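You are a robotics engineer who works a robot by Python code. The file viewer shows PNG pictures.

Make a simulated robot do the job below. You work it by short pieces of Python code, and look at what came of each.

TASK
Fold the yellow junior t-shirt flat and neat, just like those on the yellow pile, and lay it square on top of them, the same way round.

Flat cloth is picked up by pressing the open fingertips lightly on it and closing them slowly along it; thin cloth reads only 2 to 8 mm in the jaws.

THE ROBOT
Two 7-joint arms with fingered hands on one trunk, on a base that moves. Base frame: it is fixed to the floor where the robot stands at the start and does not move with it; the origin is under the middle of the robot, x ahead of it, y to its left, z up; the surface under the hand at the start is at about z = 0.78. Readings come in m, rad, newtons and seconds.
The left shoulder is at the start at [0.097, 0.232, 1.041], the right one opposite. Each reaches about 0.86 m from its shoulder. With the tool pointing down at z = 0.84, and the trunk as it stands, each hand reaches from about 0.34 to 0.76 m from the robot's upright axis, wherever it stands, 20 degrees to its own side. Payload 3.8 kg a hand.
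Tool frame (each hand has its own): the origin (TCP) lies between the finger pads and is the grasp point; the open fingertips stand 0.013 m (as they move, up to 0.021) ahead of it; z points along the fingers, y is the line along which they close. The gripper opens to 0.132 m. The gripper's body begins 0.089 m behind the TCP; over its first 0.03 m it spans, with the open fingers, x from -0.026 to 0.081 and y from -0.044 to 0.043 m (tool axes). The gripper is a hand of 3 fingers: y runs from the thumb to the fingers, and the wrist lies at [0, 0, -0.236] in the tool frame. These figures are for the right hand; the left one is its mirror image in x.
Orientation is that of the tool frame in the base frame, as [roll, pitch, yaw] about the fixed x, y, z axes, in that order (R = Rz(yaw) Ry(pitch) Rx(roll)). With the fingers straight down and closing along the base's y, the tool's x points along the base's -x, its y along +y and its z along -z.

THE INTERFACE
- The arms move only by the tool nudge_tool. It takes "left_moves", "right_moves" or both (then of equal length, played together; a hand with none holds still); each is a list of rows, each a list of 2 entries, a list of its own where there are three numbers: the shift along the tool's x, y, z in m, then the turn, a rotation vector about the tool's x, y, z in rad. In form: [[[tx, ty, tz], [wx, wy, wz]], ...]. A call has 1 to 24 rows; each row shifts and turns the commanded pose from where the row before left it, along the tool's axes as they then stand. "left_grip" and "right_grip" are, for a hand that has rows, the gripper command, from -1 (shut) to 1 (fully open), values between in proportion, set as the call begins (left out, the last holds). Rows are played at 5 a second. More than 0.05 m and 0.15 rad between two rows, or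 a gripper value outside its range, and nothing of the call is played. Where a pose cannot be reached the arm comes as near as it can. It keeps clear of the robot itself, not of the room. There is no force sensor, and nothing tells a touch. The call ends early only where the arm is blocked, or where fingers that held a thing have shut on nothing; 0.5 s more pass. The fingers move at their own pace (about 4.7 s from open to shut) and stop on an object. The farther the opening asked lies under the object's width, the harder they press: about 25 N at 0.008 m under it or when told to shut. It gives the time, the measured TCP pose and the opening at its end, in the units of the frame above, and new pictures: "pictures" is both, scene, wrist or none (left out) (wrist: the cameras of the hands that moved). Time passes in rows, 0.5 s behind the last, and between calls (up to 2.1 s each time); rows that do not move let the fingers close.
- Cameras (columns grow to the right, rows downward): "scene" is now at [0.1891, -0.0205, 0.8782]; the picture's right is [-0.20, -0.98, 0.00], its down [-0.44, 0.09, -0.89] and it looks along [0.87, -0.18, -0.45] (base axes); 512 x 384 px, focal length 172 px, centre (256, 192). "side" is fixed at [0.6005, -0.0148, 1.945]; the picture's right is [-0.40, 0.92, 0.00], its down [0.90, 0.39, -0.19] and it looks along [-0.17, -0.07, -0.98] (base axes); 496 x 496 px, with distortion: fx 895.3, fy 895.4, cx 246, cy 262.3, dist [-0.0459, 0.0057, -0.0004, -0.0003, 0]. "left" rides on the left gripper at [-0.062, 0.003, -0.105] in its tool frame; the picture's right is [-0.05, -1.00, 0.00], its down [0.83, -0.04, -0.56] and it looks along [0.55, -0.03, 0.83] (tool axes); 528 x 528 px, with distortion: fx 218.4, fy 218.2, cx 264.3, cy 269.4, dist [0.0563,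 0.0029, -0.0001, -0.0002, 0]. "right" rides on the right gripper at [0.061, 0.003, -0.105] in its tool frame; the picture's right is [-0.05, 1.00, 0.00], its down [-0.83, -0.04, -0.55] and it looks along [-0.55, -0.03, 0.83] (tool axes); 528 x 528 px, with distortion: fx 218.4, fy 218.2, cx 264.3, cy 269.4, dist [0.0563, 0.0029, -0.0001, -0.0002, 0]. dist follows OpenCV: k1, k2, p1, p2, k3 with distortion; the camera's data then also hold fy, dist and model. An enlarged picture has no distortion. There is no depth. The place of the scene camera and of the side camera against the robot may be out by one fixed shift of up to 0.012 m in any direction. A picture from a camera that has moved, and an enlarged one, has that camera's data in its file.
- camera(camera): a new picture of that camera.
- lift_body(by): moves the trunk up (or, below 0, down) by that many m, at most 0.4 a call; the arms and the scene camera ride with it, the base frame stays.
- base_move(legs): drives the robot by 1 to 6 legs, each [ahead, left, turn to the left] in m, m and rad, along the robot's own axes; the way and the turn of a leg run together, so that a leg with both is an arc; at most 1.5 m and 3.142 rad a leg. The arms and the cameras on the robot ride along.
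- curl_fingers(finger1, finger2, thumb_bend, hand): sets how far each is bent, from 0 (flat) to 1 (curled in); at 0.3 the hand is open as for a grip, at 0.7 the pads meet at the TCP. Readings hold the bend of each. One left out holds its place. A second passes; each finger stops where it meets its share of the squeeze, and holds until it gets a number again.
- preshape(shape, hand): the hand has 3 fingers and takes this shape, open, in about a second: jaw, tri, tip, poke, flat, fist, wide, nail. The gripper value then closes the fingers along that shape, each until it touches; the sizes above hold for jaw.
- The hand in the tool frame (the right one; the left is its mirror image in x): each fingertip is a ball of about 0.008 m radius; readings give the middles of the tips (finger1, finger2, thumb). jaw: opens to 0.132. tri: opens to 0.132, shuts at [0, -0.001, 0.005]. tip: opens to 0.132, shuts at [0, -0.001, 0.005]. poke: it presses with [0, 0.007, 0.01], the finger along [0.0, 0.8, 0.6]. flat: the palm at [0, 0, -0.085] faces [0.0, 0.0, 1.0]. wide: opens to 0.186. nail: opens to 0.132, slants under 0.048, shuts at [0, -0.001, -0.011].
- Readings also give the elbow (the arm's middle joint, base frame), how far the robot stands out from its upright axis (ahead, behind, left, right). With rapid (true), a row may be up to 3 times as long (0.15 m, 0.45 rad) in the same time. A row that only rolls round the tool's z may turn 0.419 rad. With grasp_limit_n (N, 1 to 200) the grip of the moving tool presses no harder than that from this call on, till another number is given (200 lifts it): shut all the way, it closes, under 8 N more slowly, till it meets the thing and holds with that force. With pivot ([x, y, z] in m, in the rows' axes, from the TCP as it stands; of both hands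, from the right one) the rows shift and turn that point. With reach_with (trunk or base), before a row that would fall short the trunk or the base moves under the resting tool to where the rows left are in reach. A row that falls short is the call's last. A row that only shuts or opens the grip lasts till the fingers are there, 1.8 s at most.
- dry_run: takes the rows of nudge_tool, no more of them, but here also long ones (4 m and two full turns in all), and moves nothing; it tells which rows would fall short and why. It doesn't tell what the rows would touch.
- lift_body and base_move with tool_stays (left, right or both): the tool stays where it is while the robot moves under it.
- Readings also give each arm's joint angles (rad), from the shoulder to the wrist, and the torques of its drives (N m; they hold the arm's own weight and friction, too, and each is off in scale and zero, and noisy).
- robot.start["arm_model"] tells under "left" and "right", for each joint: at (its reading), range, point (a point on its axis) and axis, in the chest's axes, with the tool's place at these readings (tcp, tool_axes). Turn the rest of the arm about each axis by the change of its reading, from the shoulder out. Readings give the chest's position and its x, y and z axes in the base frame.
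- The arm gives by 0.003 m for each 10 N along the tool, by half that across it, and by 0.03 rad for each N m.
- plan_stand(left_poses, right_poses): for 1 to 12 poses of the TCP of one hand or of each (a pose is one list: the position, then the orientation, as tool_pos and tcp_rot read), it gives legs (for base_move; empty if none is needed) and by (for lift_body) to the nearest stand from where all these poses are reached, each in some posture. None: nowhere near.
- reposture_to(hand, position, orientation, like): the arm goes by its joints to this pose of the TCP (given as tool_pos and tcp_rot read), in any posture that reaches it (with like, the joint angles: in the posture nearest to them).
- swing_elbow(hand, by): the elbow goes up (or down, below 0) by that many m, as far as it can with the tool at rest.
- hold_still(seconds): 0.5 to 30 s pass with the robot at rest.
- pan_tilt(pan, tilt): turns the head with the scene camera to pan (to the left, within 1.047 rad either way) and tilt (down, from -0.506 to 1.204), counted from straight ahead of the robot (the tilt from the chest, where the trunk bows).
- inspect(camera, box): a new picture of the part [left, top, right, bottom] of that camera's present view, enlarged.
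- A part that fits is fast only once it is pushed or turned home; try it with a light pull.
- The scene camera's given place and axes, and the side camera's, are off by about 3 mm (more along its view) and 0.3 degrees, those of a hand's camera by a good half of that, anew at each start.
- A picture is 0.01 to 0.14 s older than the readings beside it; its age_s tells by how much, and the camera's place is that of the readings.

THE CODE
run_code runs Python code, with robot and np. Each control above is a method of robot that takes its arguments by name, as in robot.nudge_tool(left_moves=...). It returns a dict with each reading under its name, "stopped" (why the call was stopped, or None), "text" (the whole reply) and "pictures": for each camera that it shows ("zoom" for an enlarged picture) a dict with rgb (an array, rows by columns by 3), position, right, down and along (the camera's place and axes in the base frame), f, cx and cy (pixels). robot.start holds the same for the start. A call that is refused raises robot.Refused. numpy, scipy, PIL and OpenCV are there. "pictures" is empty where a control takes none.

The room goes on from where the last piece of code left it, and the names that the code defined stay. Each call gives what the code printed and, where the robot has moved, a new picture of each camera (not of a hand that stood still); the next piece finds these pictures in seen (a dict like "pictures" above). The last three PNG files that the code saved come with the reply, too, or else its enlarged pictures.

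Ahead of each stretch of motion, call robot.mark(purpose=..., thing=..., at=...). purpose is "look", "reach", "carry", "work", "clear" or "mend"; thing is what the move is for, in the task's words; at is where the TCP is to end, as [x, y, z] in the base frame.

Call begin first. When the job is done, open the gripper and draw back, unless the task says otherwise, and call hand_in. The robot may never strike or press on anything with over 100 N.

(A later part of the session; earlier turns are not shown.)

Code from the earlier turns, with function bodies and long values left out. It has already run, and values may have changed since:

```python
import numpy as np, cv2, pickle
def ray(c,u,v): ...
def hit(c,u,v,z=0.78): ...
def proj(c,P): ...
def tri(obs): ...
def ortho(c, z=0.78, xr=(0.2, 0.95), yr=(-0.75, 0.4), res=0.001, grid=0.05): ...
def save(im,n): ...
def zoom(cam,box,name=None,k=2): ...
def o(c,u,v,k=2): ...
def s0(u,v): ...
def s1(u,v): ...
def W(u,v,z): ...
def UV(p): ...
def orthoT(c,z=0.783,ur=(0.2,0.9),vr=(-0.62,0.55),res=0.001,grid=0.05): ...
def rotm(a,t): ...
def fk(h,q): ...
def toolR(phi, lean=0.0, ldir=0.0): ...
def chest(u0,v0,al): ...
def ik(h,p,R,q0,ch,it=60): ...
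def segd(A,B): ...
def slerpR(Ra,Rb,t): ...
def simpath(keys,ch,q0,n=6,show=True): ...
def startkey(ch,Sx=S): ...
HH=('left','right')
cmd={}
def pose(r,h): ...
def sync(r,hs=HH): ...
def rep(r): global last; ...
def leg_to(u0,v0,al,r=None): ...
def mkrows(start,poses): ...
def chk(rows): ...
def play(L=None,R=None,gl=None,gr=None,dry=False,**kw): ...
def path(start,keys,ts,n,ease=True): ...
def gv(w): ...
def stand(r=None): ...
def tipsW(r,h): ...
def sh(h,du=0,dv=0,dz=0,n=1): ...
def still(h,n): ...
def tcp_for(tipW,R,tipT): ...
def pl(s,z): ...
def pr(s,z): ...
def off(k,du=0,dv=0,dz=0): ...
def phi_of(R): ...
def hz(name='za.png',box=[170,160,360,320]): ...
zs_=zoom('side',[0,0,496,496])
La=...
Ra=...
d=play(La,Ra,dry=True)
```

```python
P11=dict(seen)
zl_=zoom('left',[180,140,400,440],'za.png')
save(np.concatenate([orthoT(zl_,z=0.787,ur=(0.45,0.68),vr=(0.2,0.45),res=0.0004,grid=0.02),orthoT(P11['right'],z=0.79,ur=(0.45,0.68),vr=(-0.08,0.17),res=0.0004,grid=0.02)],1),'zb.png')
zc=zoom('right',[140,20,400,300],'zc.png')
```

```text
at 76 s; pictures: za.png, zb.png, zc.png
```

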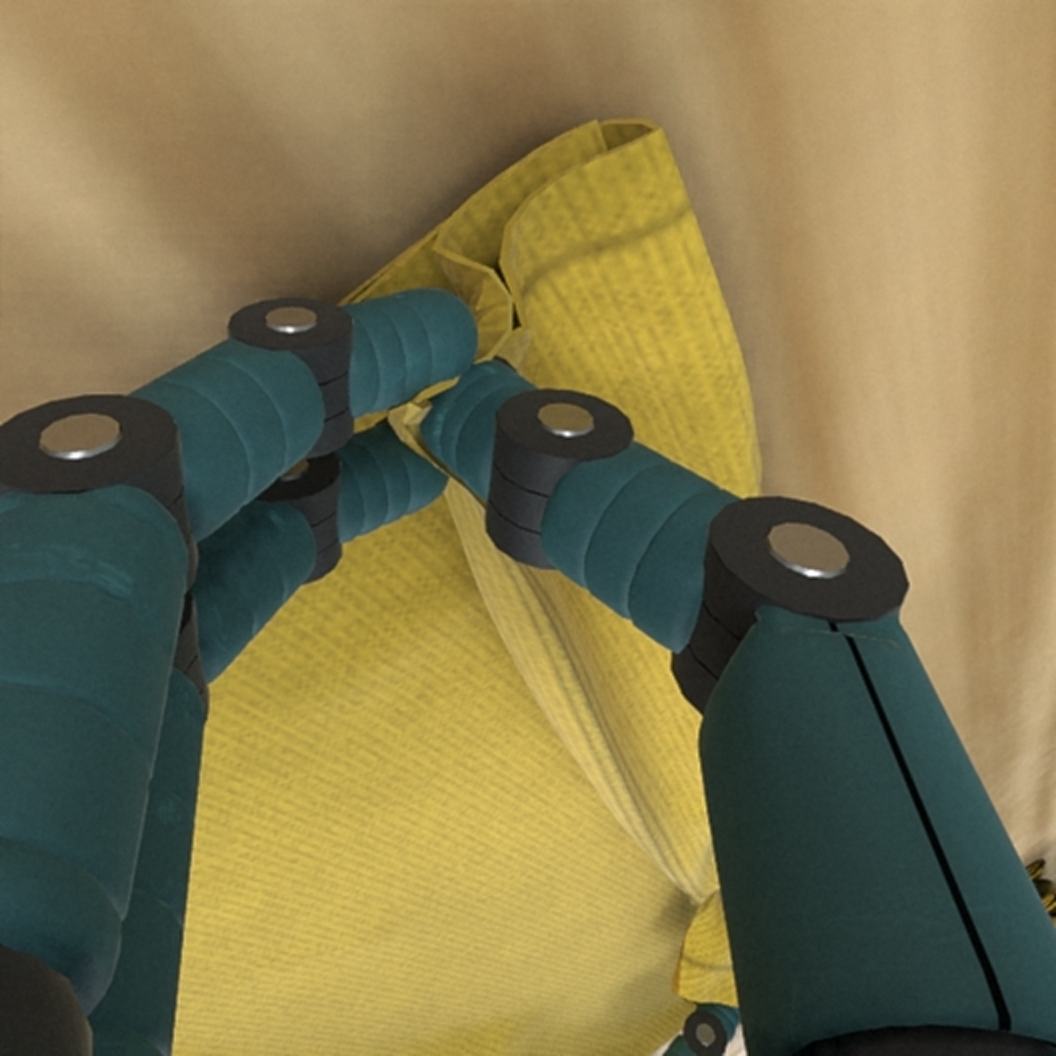

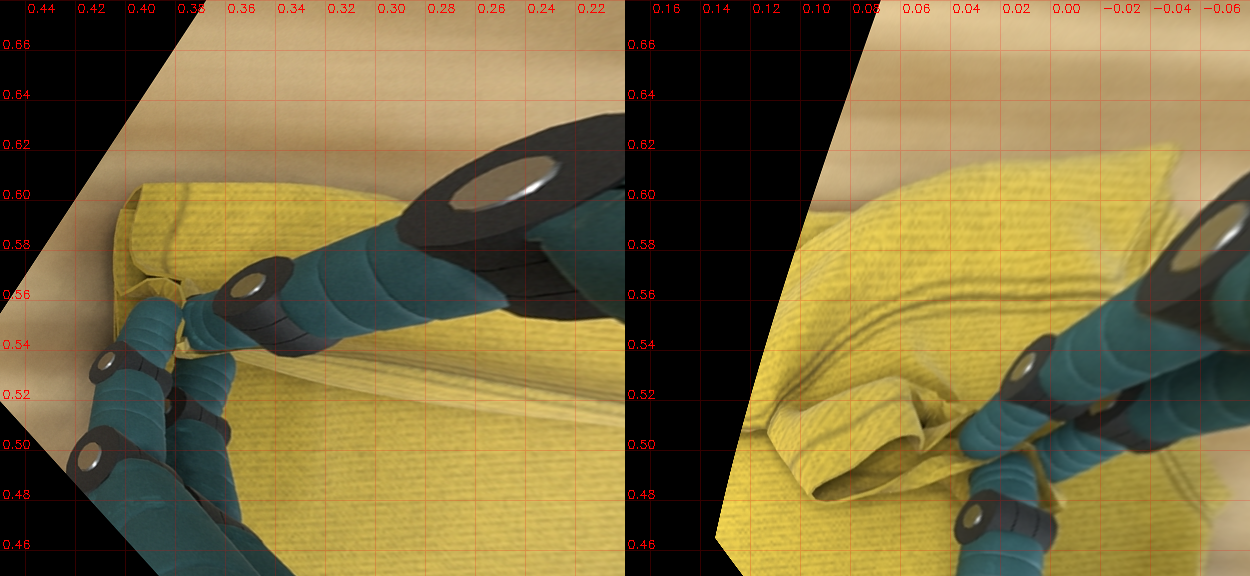

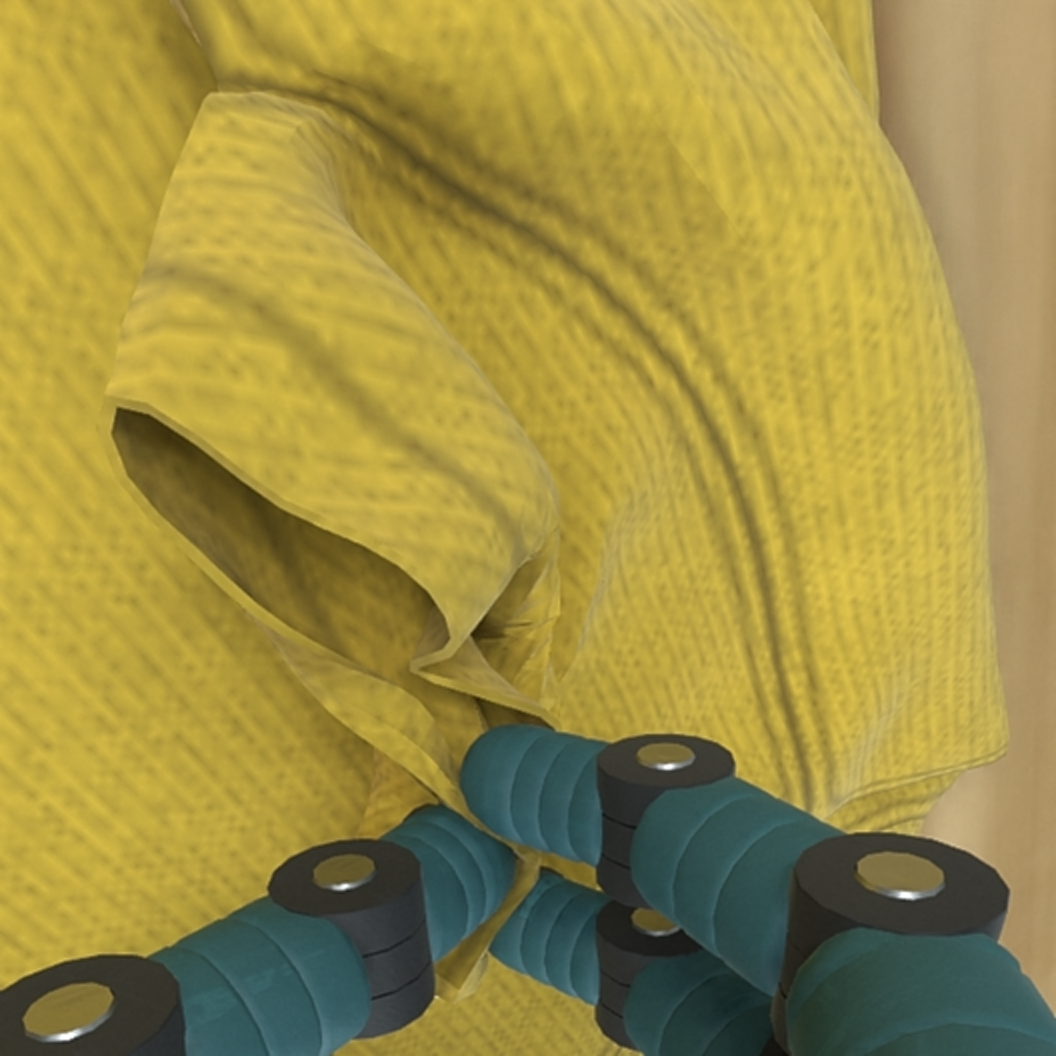

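```python
robot.mark(purpose='mend',thing='far fold of the yellow t-shirt',at=[float(x) for x in W(0.514,0.034,0.805)])
La=path(cmd['left'],[(W(0.560,0.390,0.835),toolR(155,16,-35)),(W(0.575,0.390,0.848),toolR(165,10,-35))],[0.5,1],9)
Ra=path(cmd['right'],[(W(0.545,0.033,0.875),toolR(345,24,-15)),(W(0.60,0.037,0.912),toolR(352,14,-8))],[0.5,1],9)
La+=path(La[-1],[(W(0.555,0.389,0.832),toolR(155,16,-30)),(W(0.539,0.389,0.808),toolR(148,22,-30))],[0.5,1],13)
Ra+=path(Ra[-1],[(W(0.548,0.035,0.868),toolR(345,22,-15)),(W(0.515,0.034,0.809),toolR(338,28,-22))],[0.5,1],13)
d=play(La,Ra,dry=True)
if 'every row' in d['text']:
    r=play(La,Ra)
    za=zoom('scene',[0,170,340,330],'za.png')
    save(orthoT(zoom('side',[0,0,496,496]),z=0.787,vr=(-0.15,0.45),ur=(0.28,0.75),res=0.0005),'zb.png')
    save(np.concatenate([orthoT(zoom('left',[180,140,400,440]),z=0.787,ur=(0.45,0.68),vr=(0.2,0.45),res=0.0004,grid=0.02),orthoT(zoom('right',[100,0,460,360]),z=0.79,ur=(0.45,0.68),vr=(-0.08,0.17),res=0.0004,grid=0.02)],1),'zc.png')
```

```text
[(np.float64(0.006878968263621996), np.float64(0.057881550490656665)), (np.float64(0.02143503079243571), np.float64(0.058410950534381716))]
every row is in reach
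left fingertips at the last pose, as now bent (base frame): [[0.641, 0.209, 0.802], [0.621, 0.196, 0.8], [0.637, 0.196, 0.805]]
right fingertips at the last pose, as now bent (base frame): [[0.51, -0.122, 0.807], [0.495, -0.141, 0.806], [0.495, -0.125, 0.803]]
t 80.4 stopped None base [0.0001 0.2197] al 9.0 chest z 1.027
  left uvz [0.5384 0.3889 0.8074] off [-0.0006 -0.0001 -0.0006] 0.3deg w 0.0 tips [-0.0116  0.0042  0.0036  0.0112  0.0068  0.0047  0.0005 -0.0036  0.0037] q [ 2.22  1.12 -1.68  1.92 -1.64  0.96  0.62]
  right uvz [0.5155 0.0346 0.8093] off [0.0005 0.0006 0.0003] 0.4deg w 0.0 tips [ 0.012   0.0018  0.0039 -0.0125  0.0022  0.0049  0.0007 -0.0071  0.0029] q [ 1.98  1.46 -1.46  2.37 -2.    1.52 -1.19]
at 81 s; pictures: scene, right, left, side, za.png, zb.png, zc.png
```

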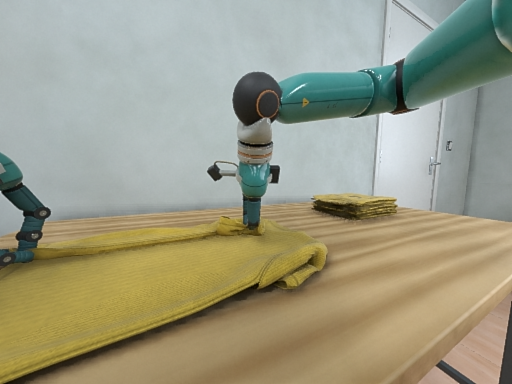

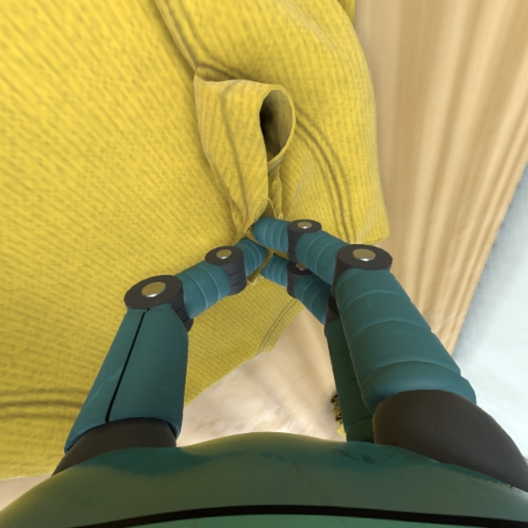

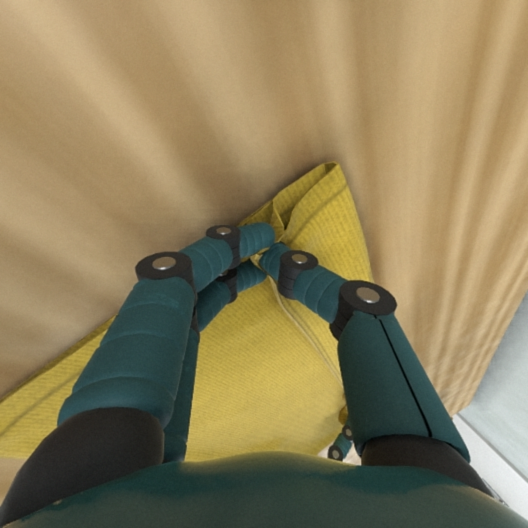

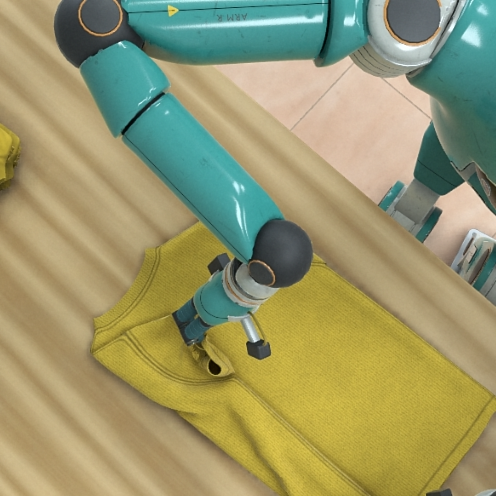

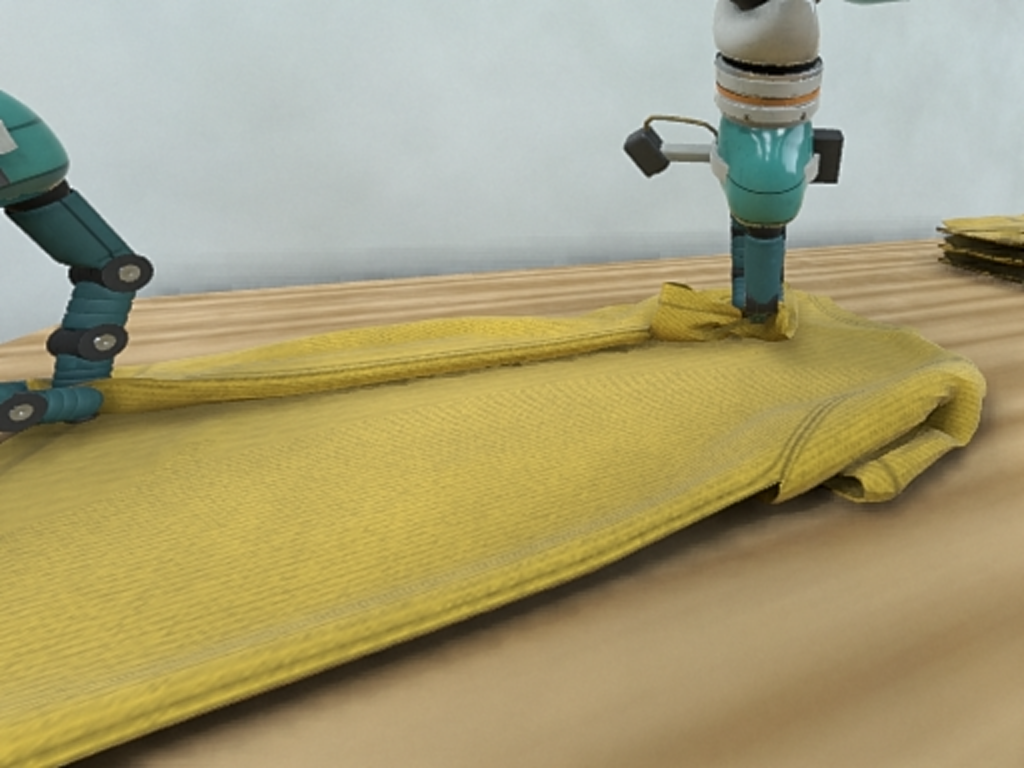

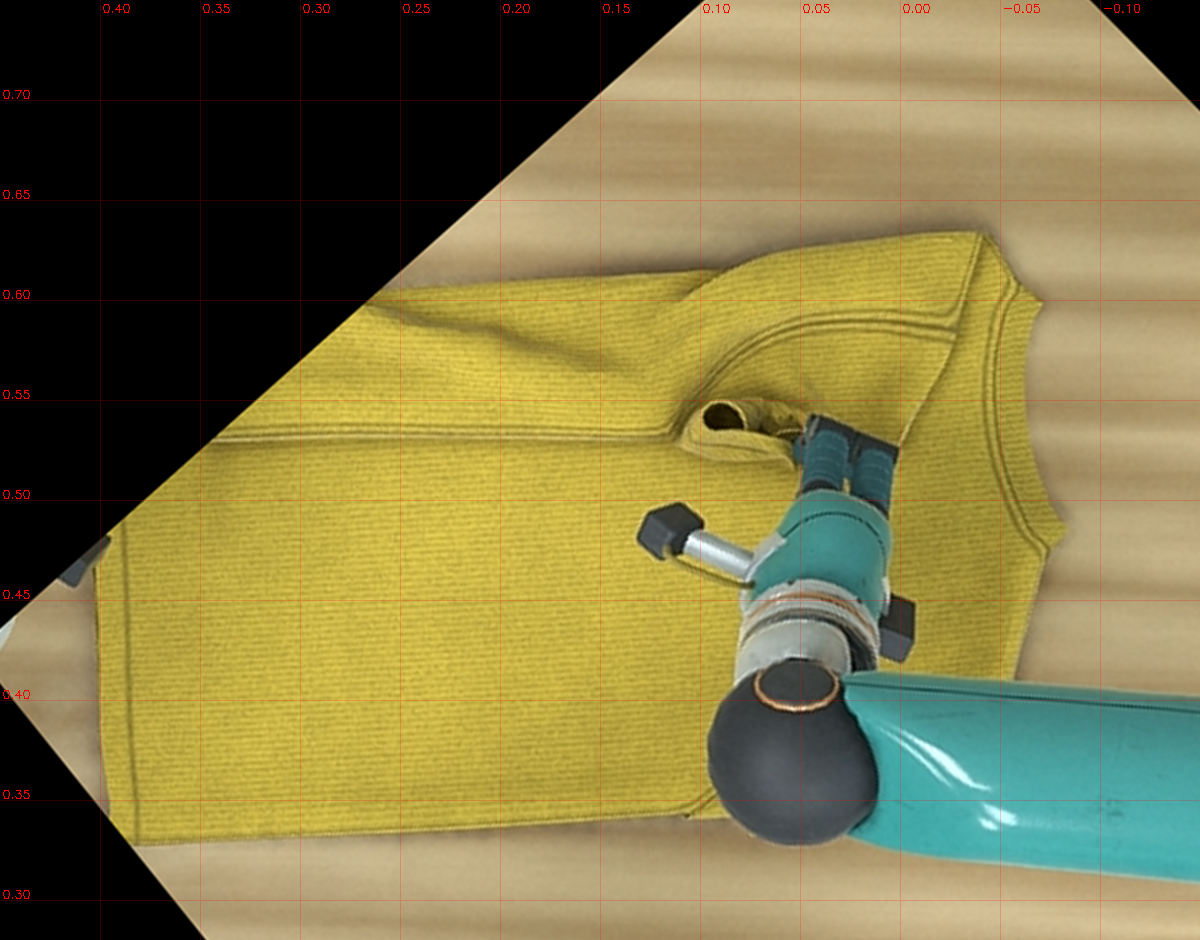

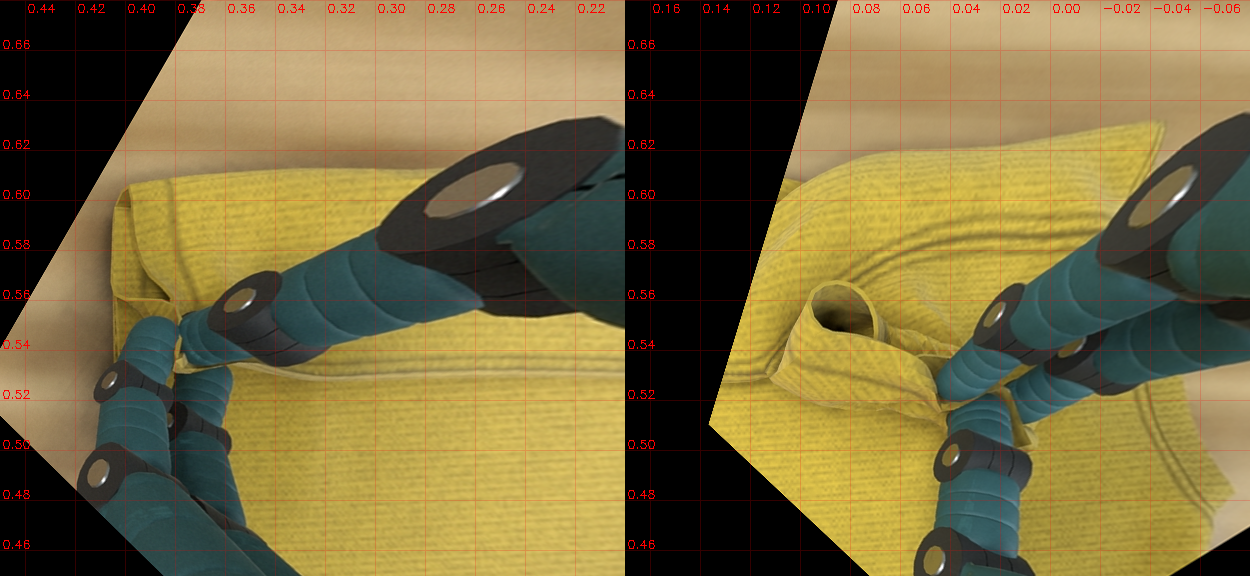

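```python
robot.mark(purpose='work',thing='smooth the far flap of the yellow t-shirt',at=[float(x) for x in W(0.47,0.05,0.803)])
La=still('left',1)+path(cmd['left'],[(W(0.537,0.389,0.808),toolR(150))],[1],8)
Ra=still('right',1)+path(cmd['right'],[(W(0.517,0.038,0.808),toolR(340))],[1],8)
r=play(La,Ra,gl=gv(0.036),gr=gv(0.05))
za=zoom('scene',[0,170,340,330],'za.png')
hz('zb.png',[110,50,410,350])
```

```text
t 83.8 stopped None base [0.0001 0.2197] al 9.0 chest z 1.027
  left uvz [0.5368 0.3887 0.8075] off [-0.0002 -0.0003 -0.0005] 0.3deg w 0.0372 tips [-0.0121  0.0259  0.0054  0.0112  0.0265  0.0052 -0.0001 -0.027   0.0047] q [ 2.26  0.88 -1.68  1.55 -1.31  1.33  0.41]
  right uvz [0.517  0.0387 0.8076] off [-0.      0.0007 -0.0004] 0.2deg w 0.0504 tips [ 0.0123  0.0327  0.0051 -0.0117  0.0329  0.0046 -0.0001 -0.0345  0.0038] q [ 1.96  1.47 -1.39  2.   -1.45  1.43 -1.66]
at 84 s; pictures: scene, right, left, side, za.png, zb.png
```

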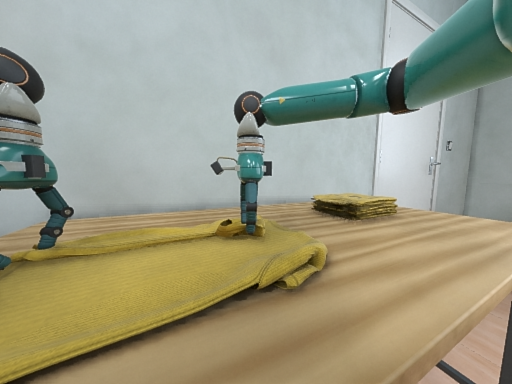

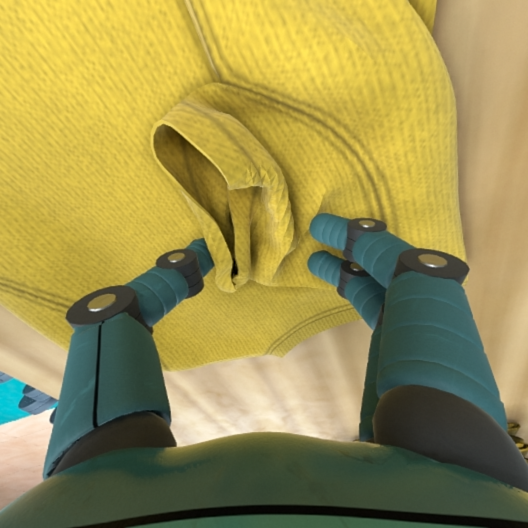

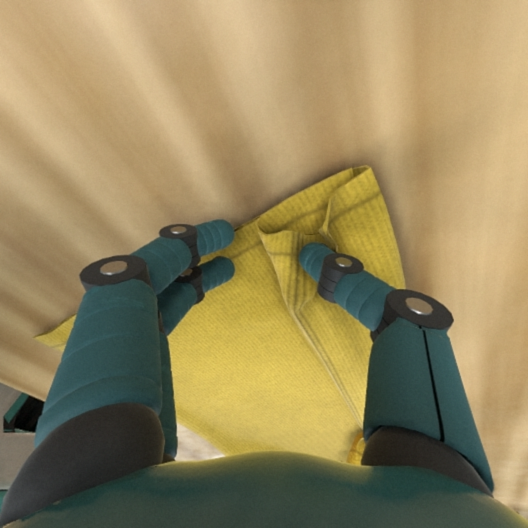

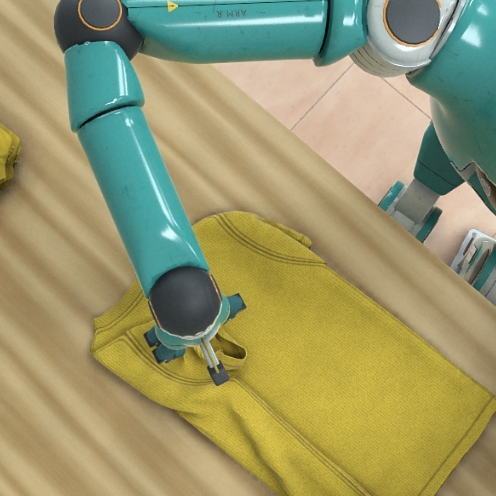

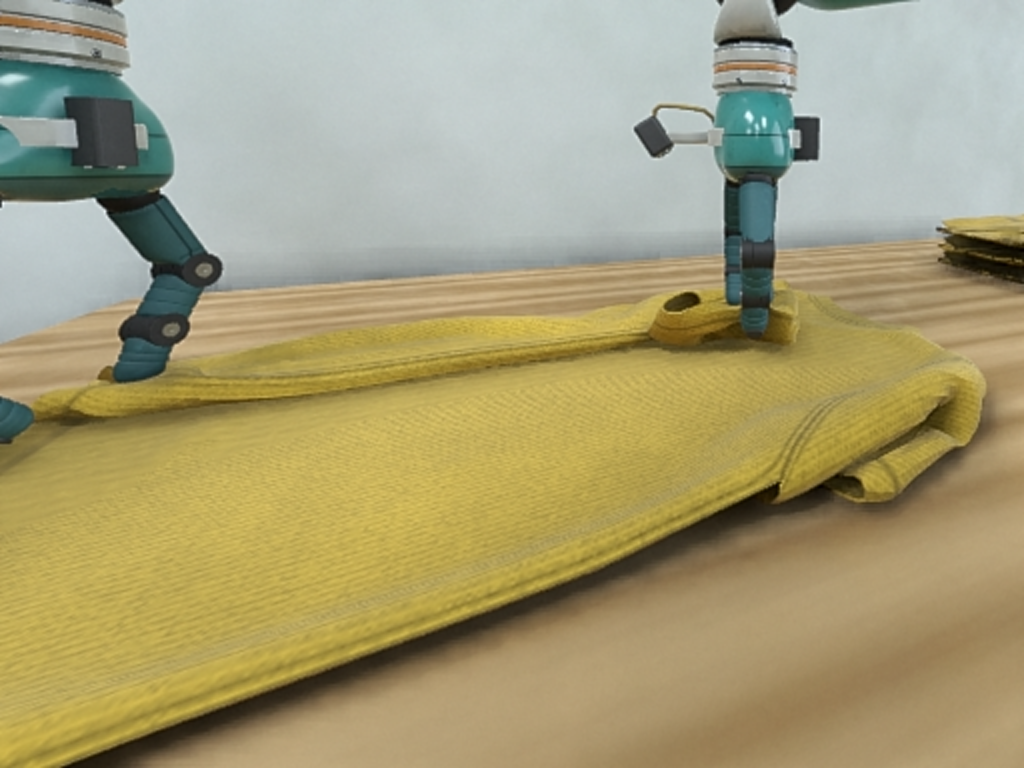

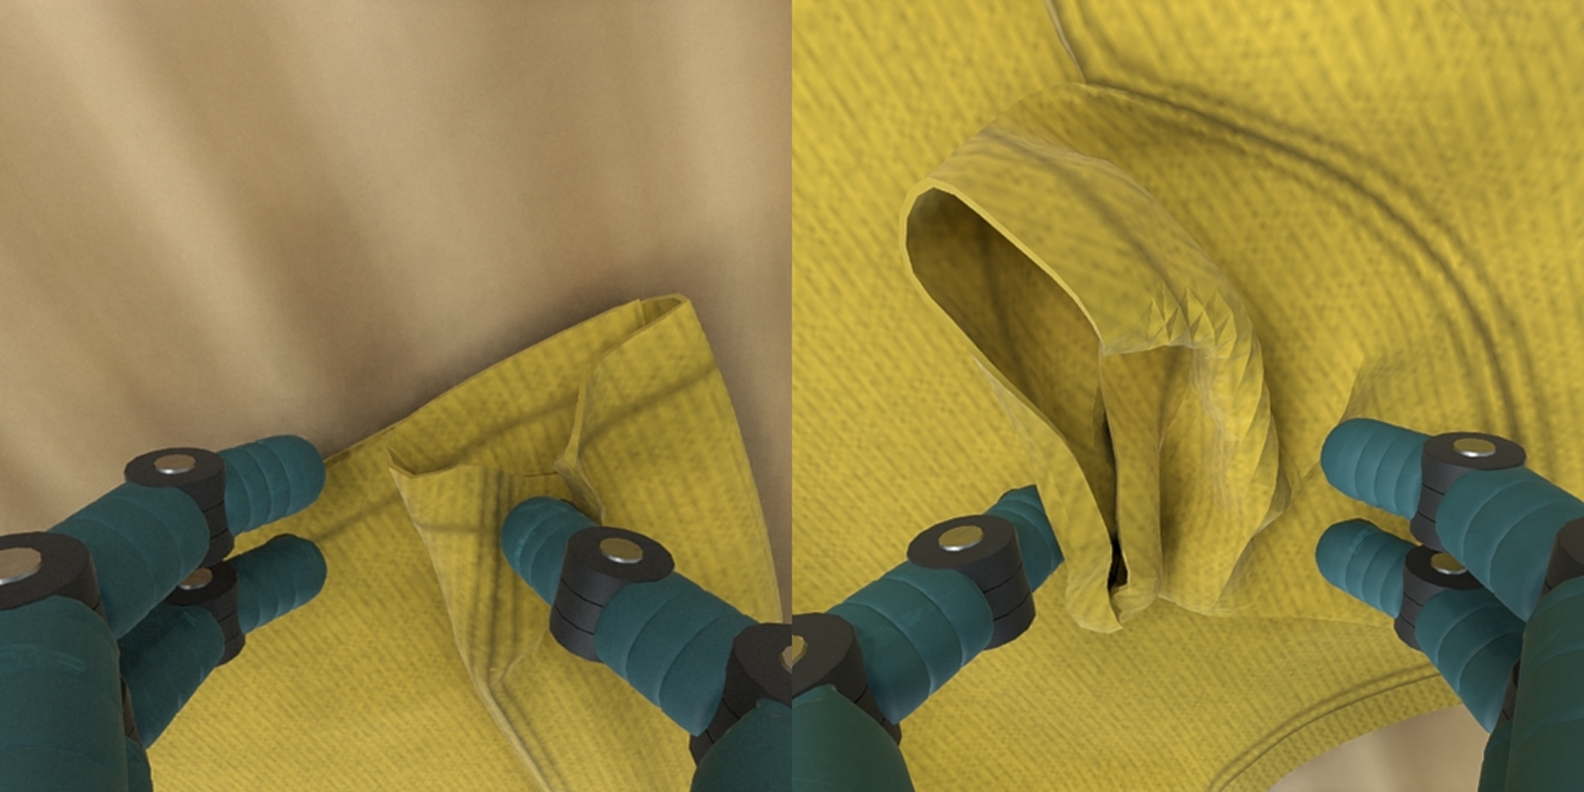

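```python
La=path(cmd['left'],[(W(0.528,0.393,0.804),toolR(152)),(W(0.495,0.406,0.803),toolR(155)),(W(0.475,0.41,0.812),toolR(155)),(W(0.45,0.405,0.875),toolR(155))],[0.15,0.55,0.72,1],18)
Ra=path(cmd['right'],[(W(0.503,0.048,0.804),toolR(338)),(W(0.45,0.074,0.803),toolR(335)),(W(0.432,0.082,0.815),toolR(335)),(W(0.42,0.07,0.885),toolR(335))],[0.15,0.55,0.72,1],18)
d=play(La,Ra,dry=True)
if 'every row' in d['text']:
    r=play(La,Ra)
    za=zoom('scene',[0,170,340,330],'za.png')
    save(orthoT(zoom('side',[0,0,496,496]),z=0.787,vr=(-0.15,0.45),ur=(0.28,0.75),res=0.0005),'zb.png')
```

```text
[(np.float64(0.013223211721511696), np.float64(0.010749967372983163)), (np.float64(0.014042697831055242), np.float64(0.010749967372983248))]
every row is in reach
left fingertips at the last pose, as now bent (base frame): [[0.544, 0.269, 0.87], [0.527, 0.252, 0.87], [0.574, 0.224, 0.871]]
right fingertips at the last pose, as now bent (base frame): [[0.453, -0.079, 0.881], [0.436, -0.096, 0.881], [0.396, -0.042, 0.882]]
t 87.8 stopped None base [0.0001 0.2197] al 9.0 chest z 1.0268
  left uvz [0.45   0.4051 0.8748] off [-0.      0.0001 -0.0002] 0.2deg w 0.0372 tips [-0.0121  0.0259  0.0054  0.0112  0.0265  0.0052 -0.0001 -0.027   0.0047] q [ 2.4   1.11 -1.65  1.92 -1.23  1.39  0.66]
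  right uvz [0.4189 0.0698 0.8857] off [-0.0011 -0.0002  0.0007] 0.3deg w 0.0504 tips [ 0.0123  0.0327  0.0051 -0.0117  0.0329  0.0046 -0.0001 -0.0345  0.0038] q [ 2.16  1.53 -1.31  2.31 -1.25  1.54 -1.28]
at 88 s; pictures: scene, right, left, side, za.png, zb.png
```

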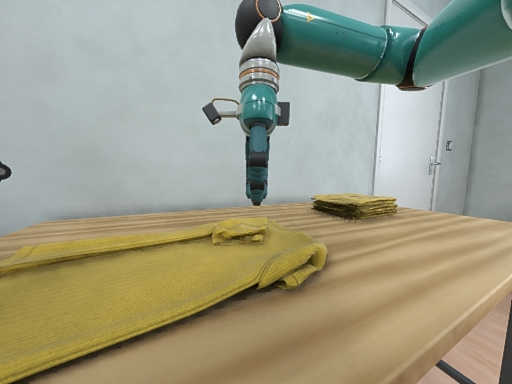

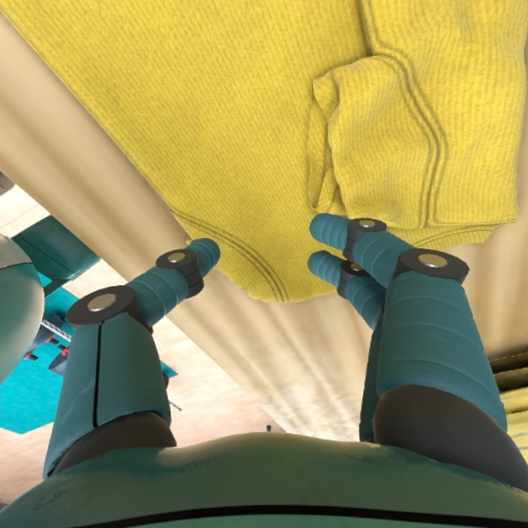

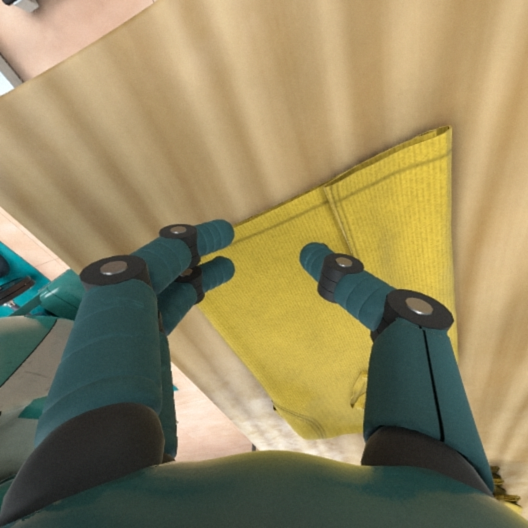

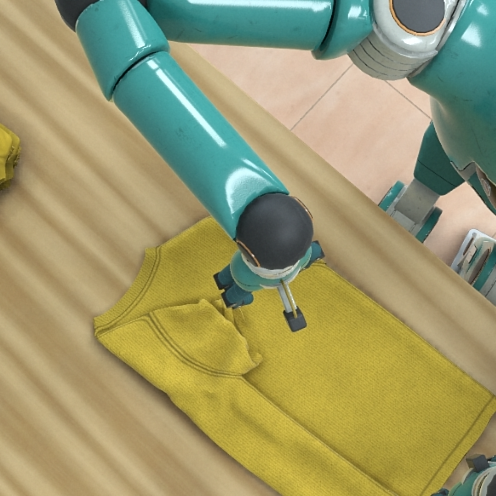

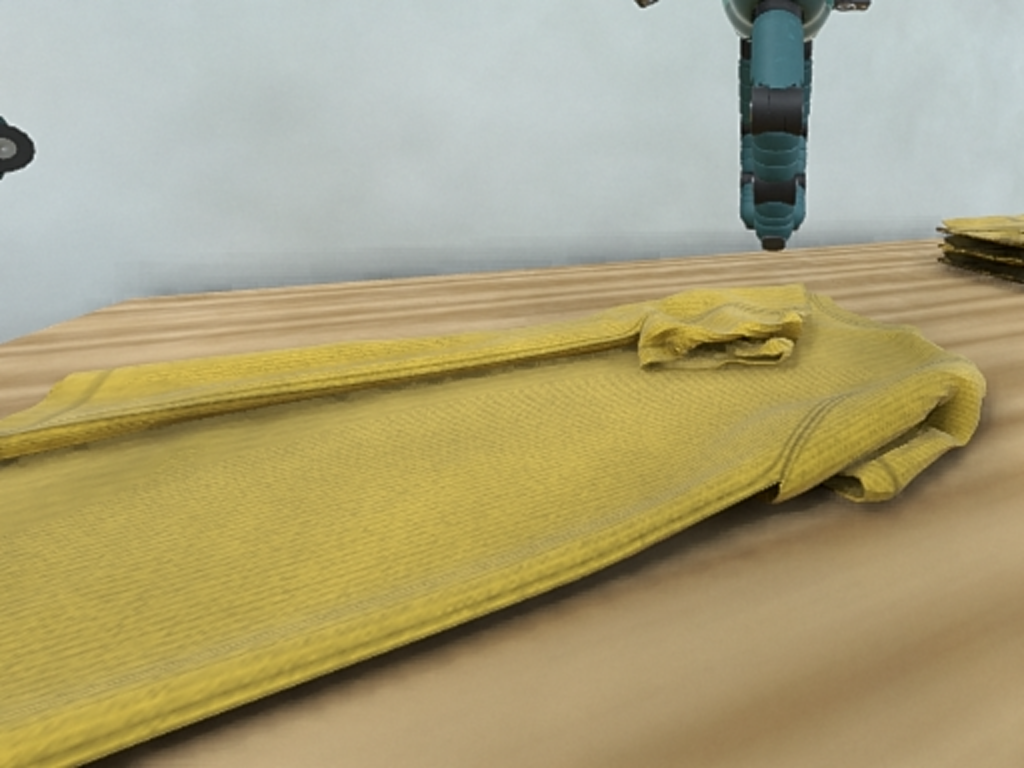

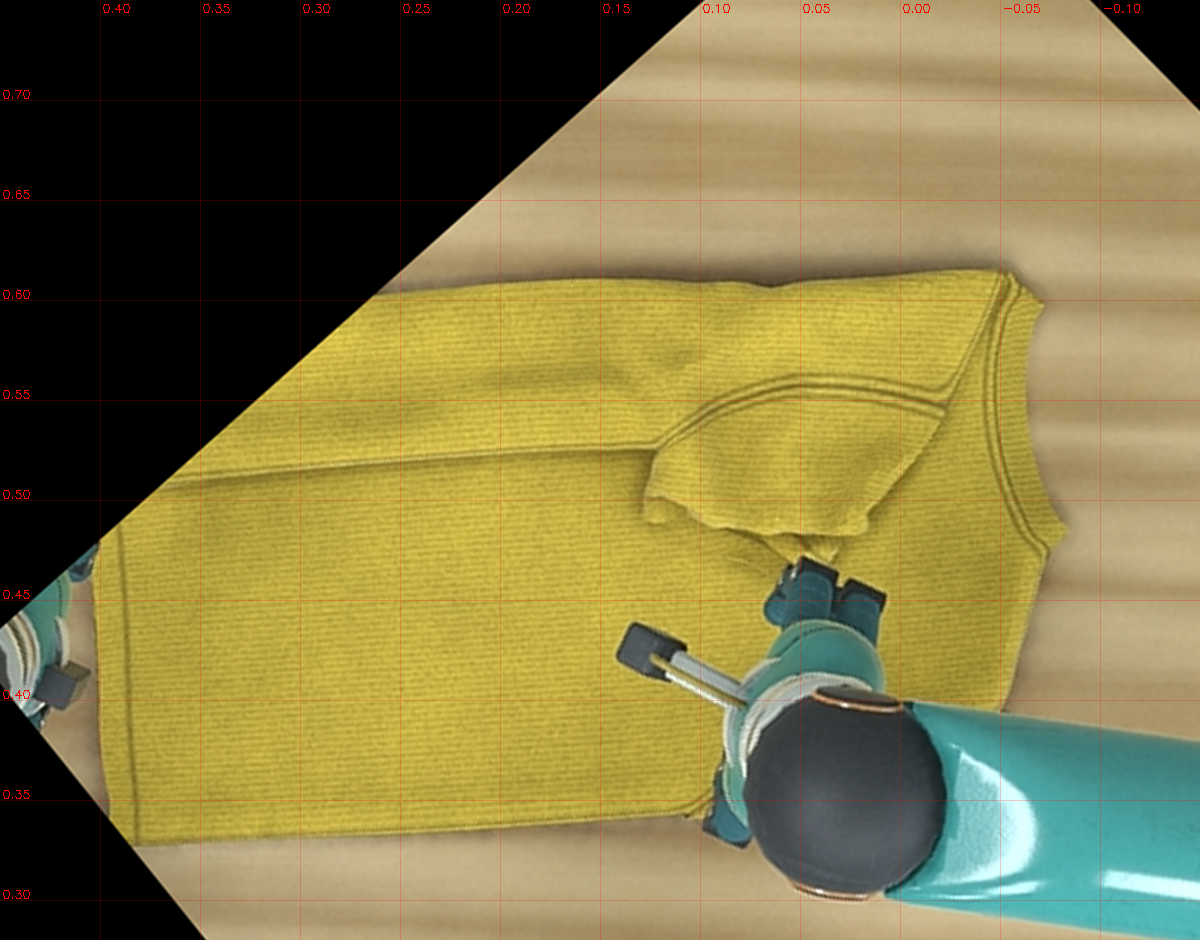

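```python
P12=dict(seen)
za=zoom('scene',[195,205,285,265],'za.png')
zb=zoom('right',[280,30,480,240],'zb.png')
save(np.concatenate([orthoT(zoom('left',[200,100,480,380]),z=0.787,ur=(0.42,0.66),vr=(0.2,0.45),res=0.0004,grid=0.02),orthoT(P12['right'],z=0.79,ur=(0.42,0.66),vr=(-0.08,0.17),res=0.0004,grid=0.02)],1),'zc.png')
```

```text
at 88 s; pictures: za.png, zb.png, zc.png
```

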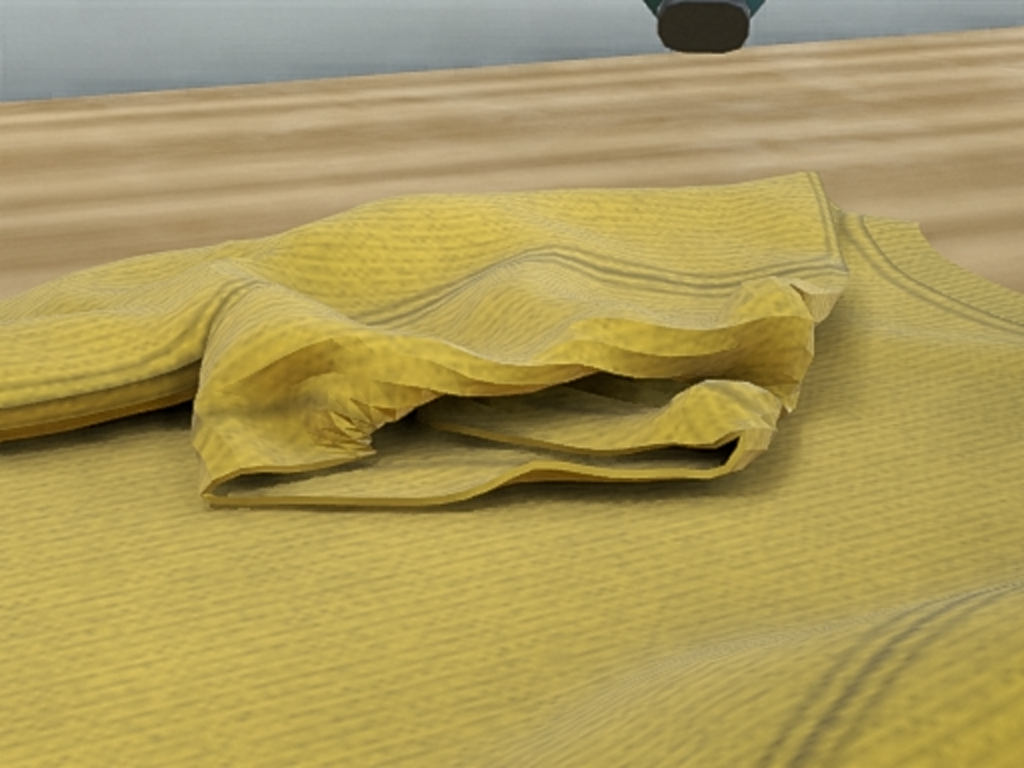

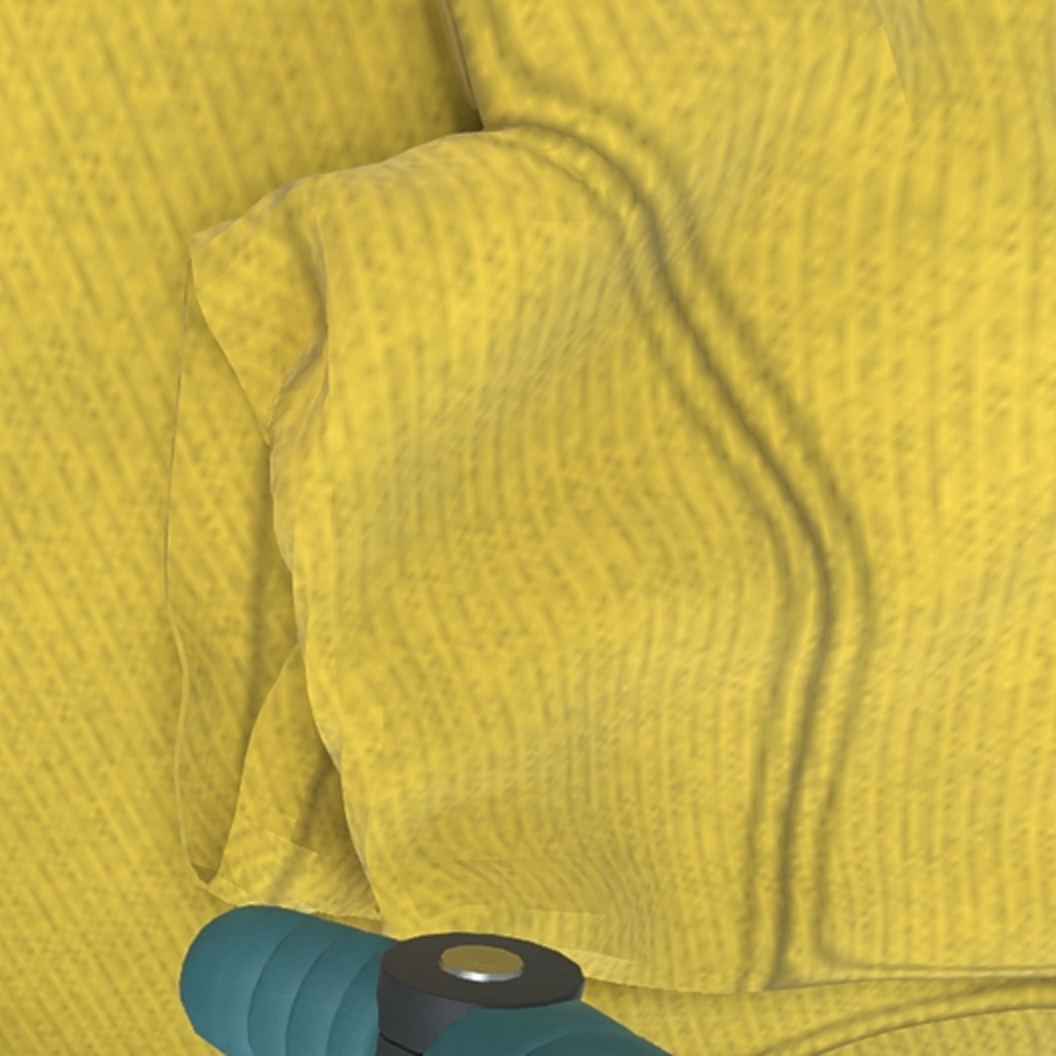

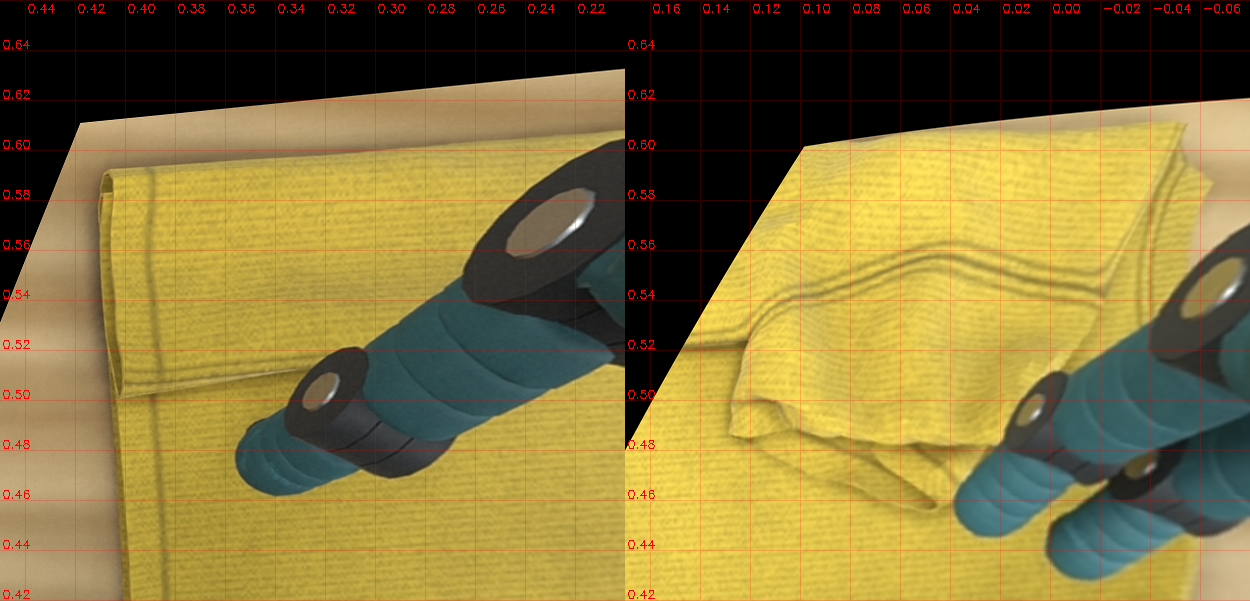

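```python
RLs=toolR(184); RRs=toolR(350,0.8,350)
La=path(cmd['left'],[(W(0.505,0.32,0.845),toolR(178)),(W(0.518,0.30,0.812),RLs),(W(0.518,0.30,0.7945),RLs)],[0.5,0.78,1],14)
Ra=path(cmd['right'],[(W(0.49,0.048,0.85),toolR(347)),(W(0.502,0.044,0.815),RRs),(W(0.502,0.044,0.7925),RRs)],[0.5,0.78,1],14)
d=play(La,Ra,dry=True)
if 'every row' in d['text']:
    robot.mark(purpose='mend',thing='far flap of the yellow t-shirt',at=[float(x) for x in W(0.521,0.04,0.795)])
    r=play(La,Ra)
    for h in HH: print(np.array(r[h+'_joint torques']))
    za=zoom('scene',[40,190,300,300],'za.png')
    hz('zb.png',[130,110,400,350])
```

```text
[(np.float64(0.01722192634522996), np.float64(0.07333608023249524)), (np.float64(0.01340733277277204), np.float64(0.03826230272999743))]
every row is in reach
left fingertips at the last pose, as now bent (base frame): [[0.564, 0.14, 0.789], [0.558, 0.116, 0.789], [0.612, 0.115, 0.79]]
right fingertips at the last pose, as now bent (base frame): [[0.525, -0.12, 0.789], [0.514, -0.142, 0.789], [0.46, -0.099, 0.789]]
t 90.9 stopped None base [0.0001 0.2197] al 9.0 chest z 1.0278
  left uvz [0.5185 0.2994 0.7981] off [ 0.0005 -0.0006  0.0036] 0.5deg w 0.0378 tips [-0.0121  0.0259  0.0054  0.0112  0.0265  0.0052 -0.0001 -0.027   0.0047] q [ 2.32  0.68 -1.73  1.53 -1.28  1.26  1.17]
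  right uvz [0.5011 0.0439 0.7945] off [-0.0009 -0.0001  0.002 ] 0.4deg w 0.0504 tips [ 0.0123  0.0327  0.0051 -0.0117  0.0329  0.0046 -0.0001 -0.0345  0.0038] q [ 1.92  1.47 -1.38  2.06 -1.49  1.4  -1.77]
[15.64  4.56  3.64 -0.01  0.57 -0.16  0.1 ]
[10.34  4.74  4.92 -0.57  0.11 -0.05 -0.03]
at 91 s; pictures: scene, right, left, side, za.png, zb.png
```

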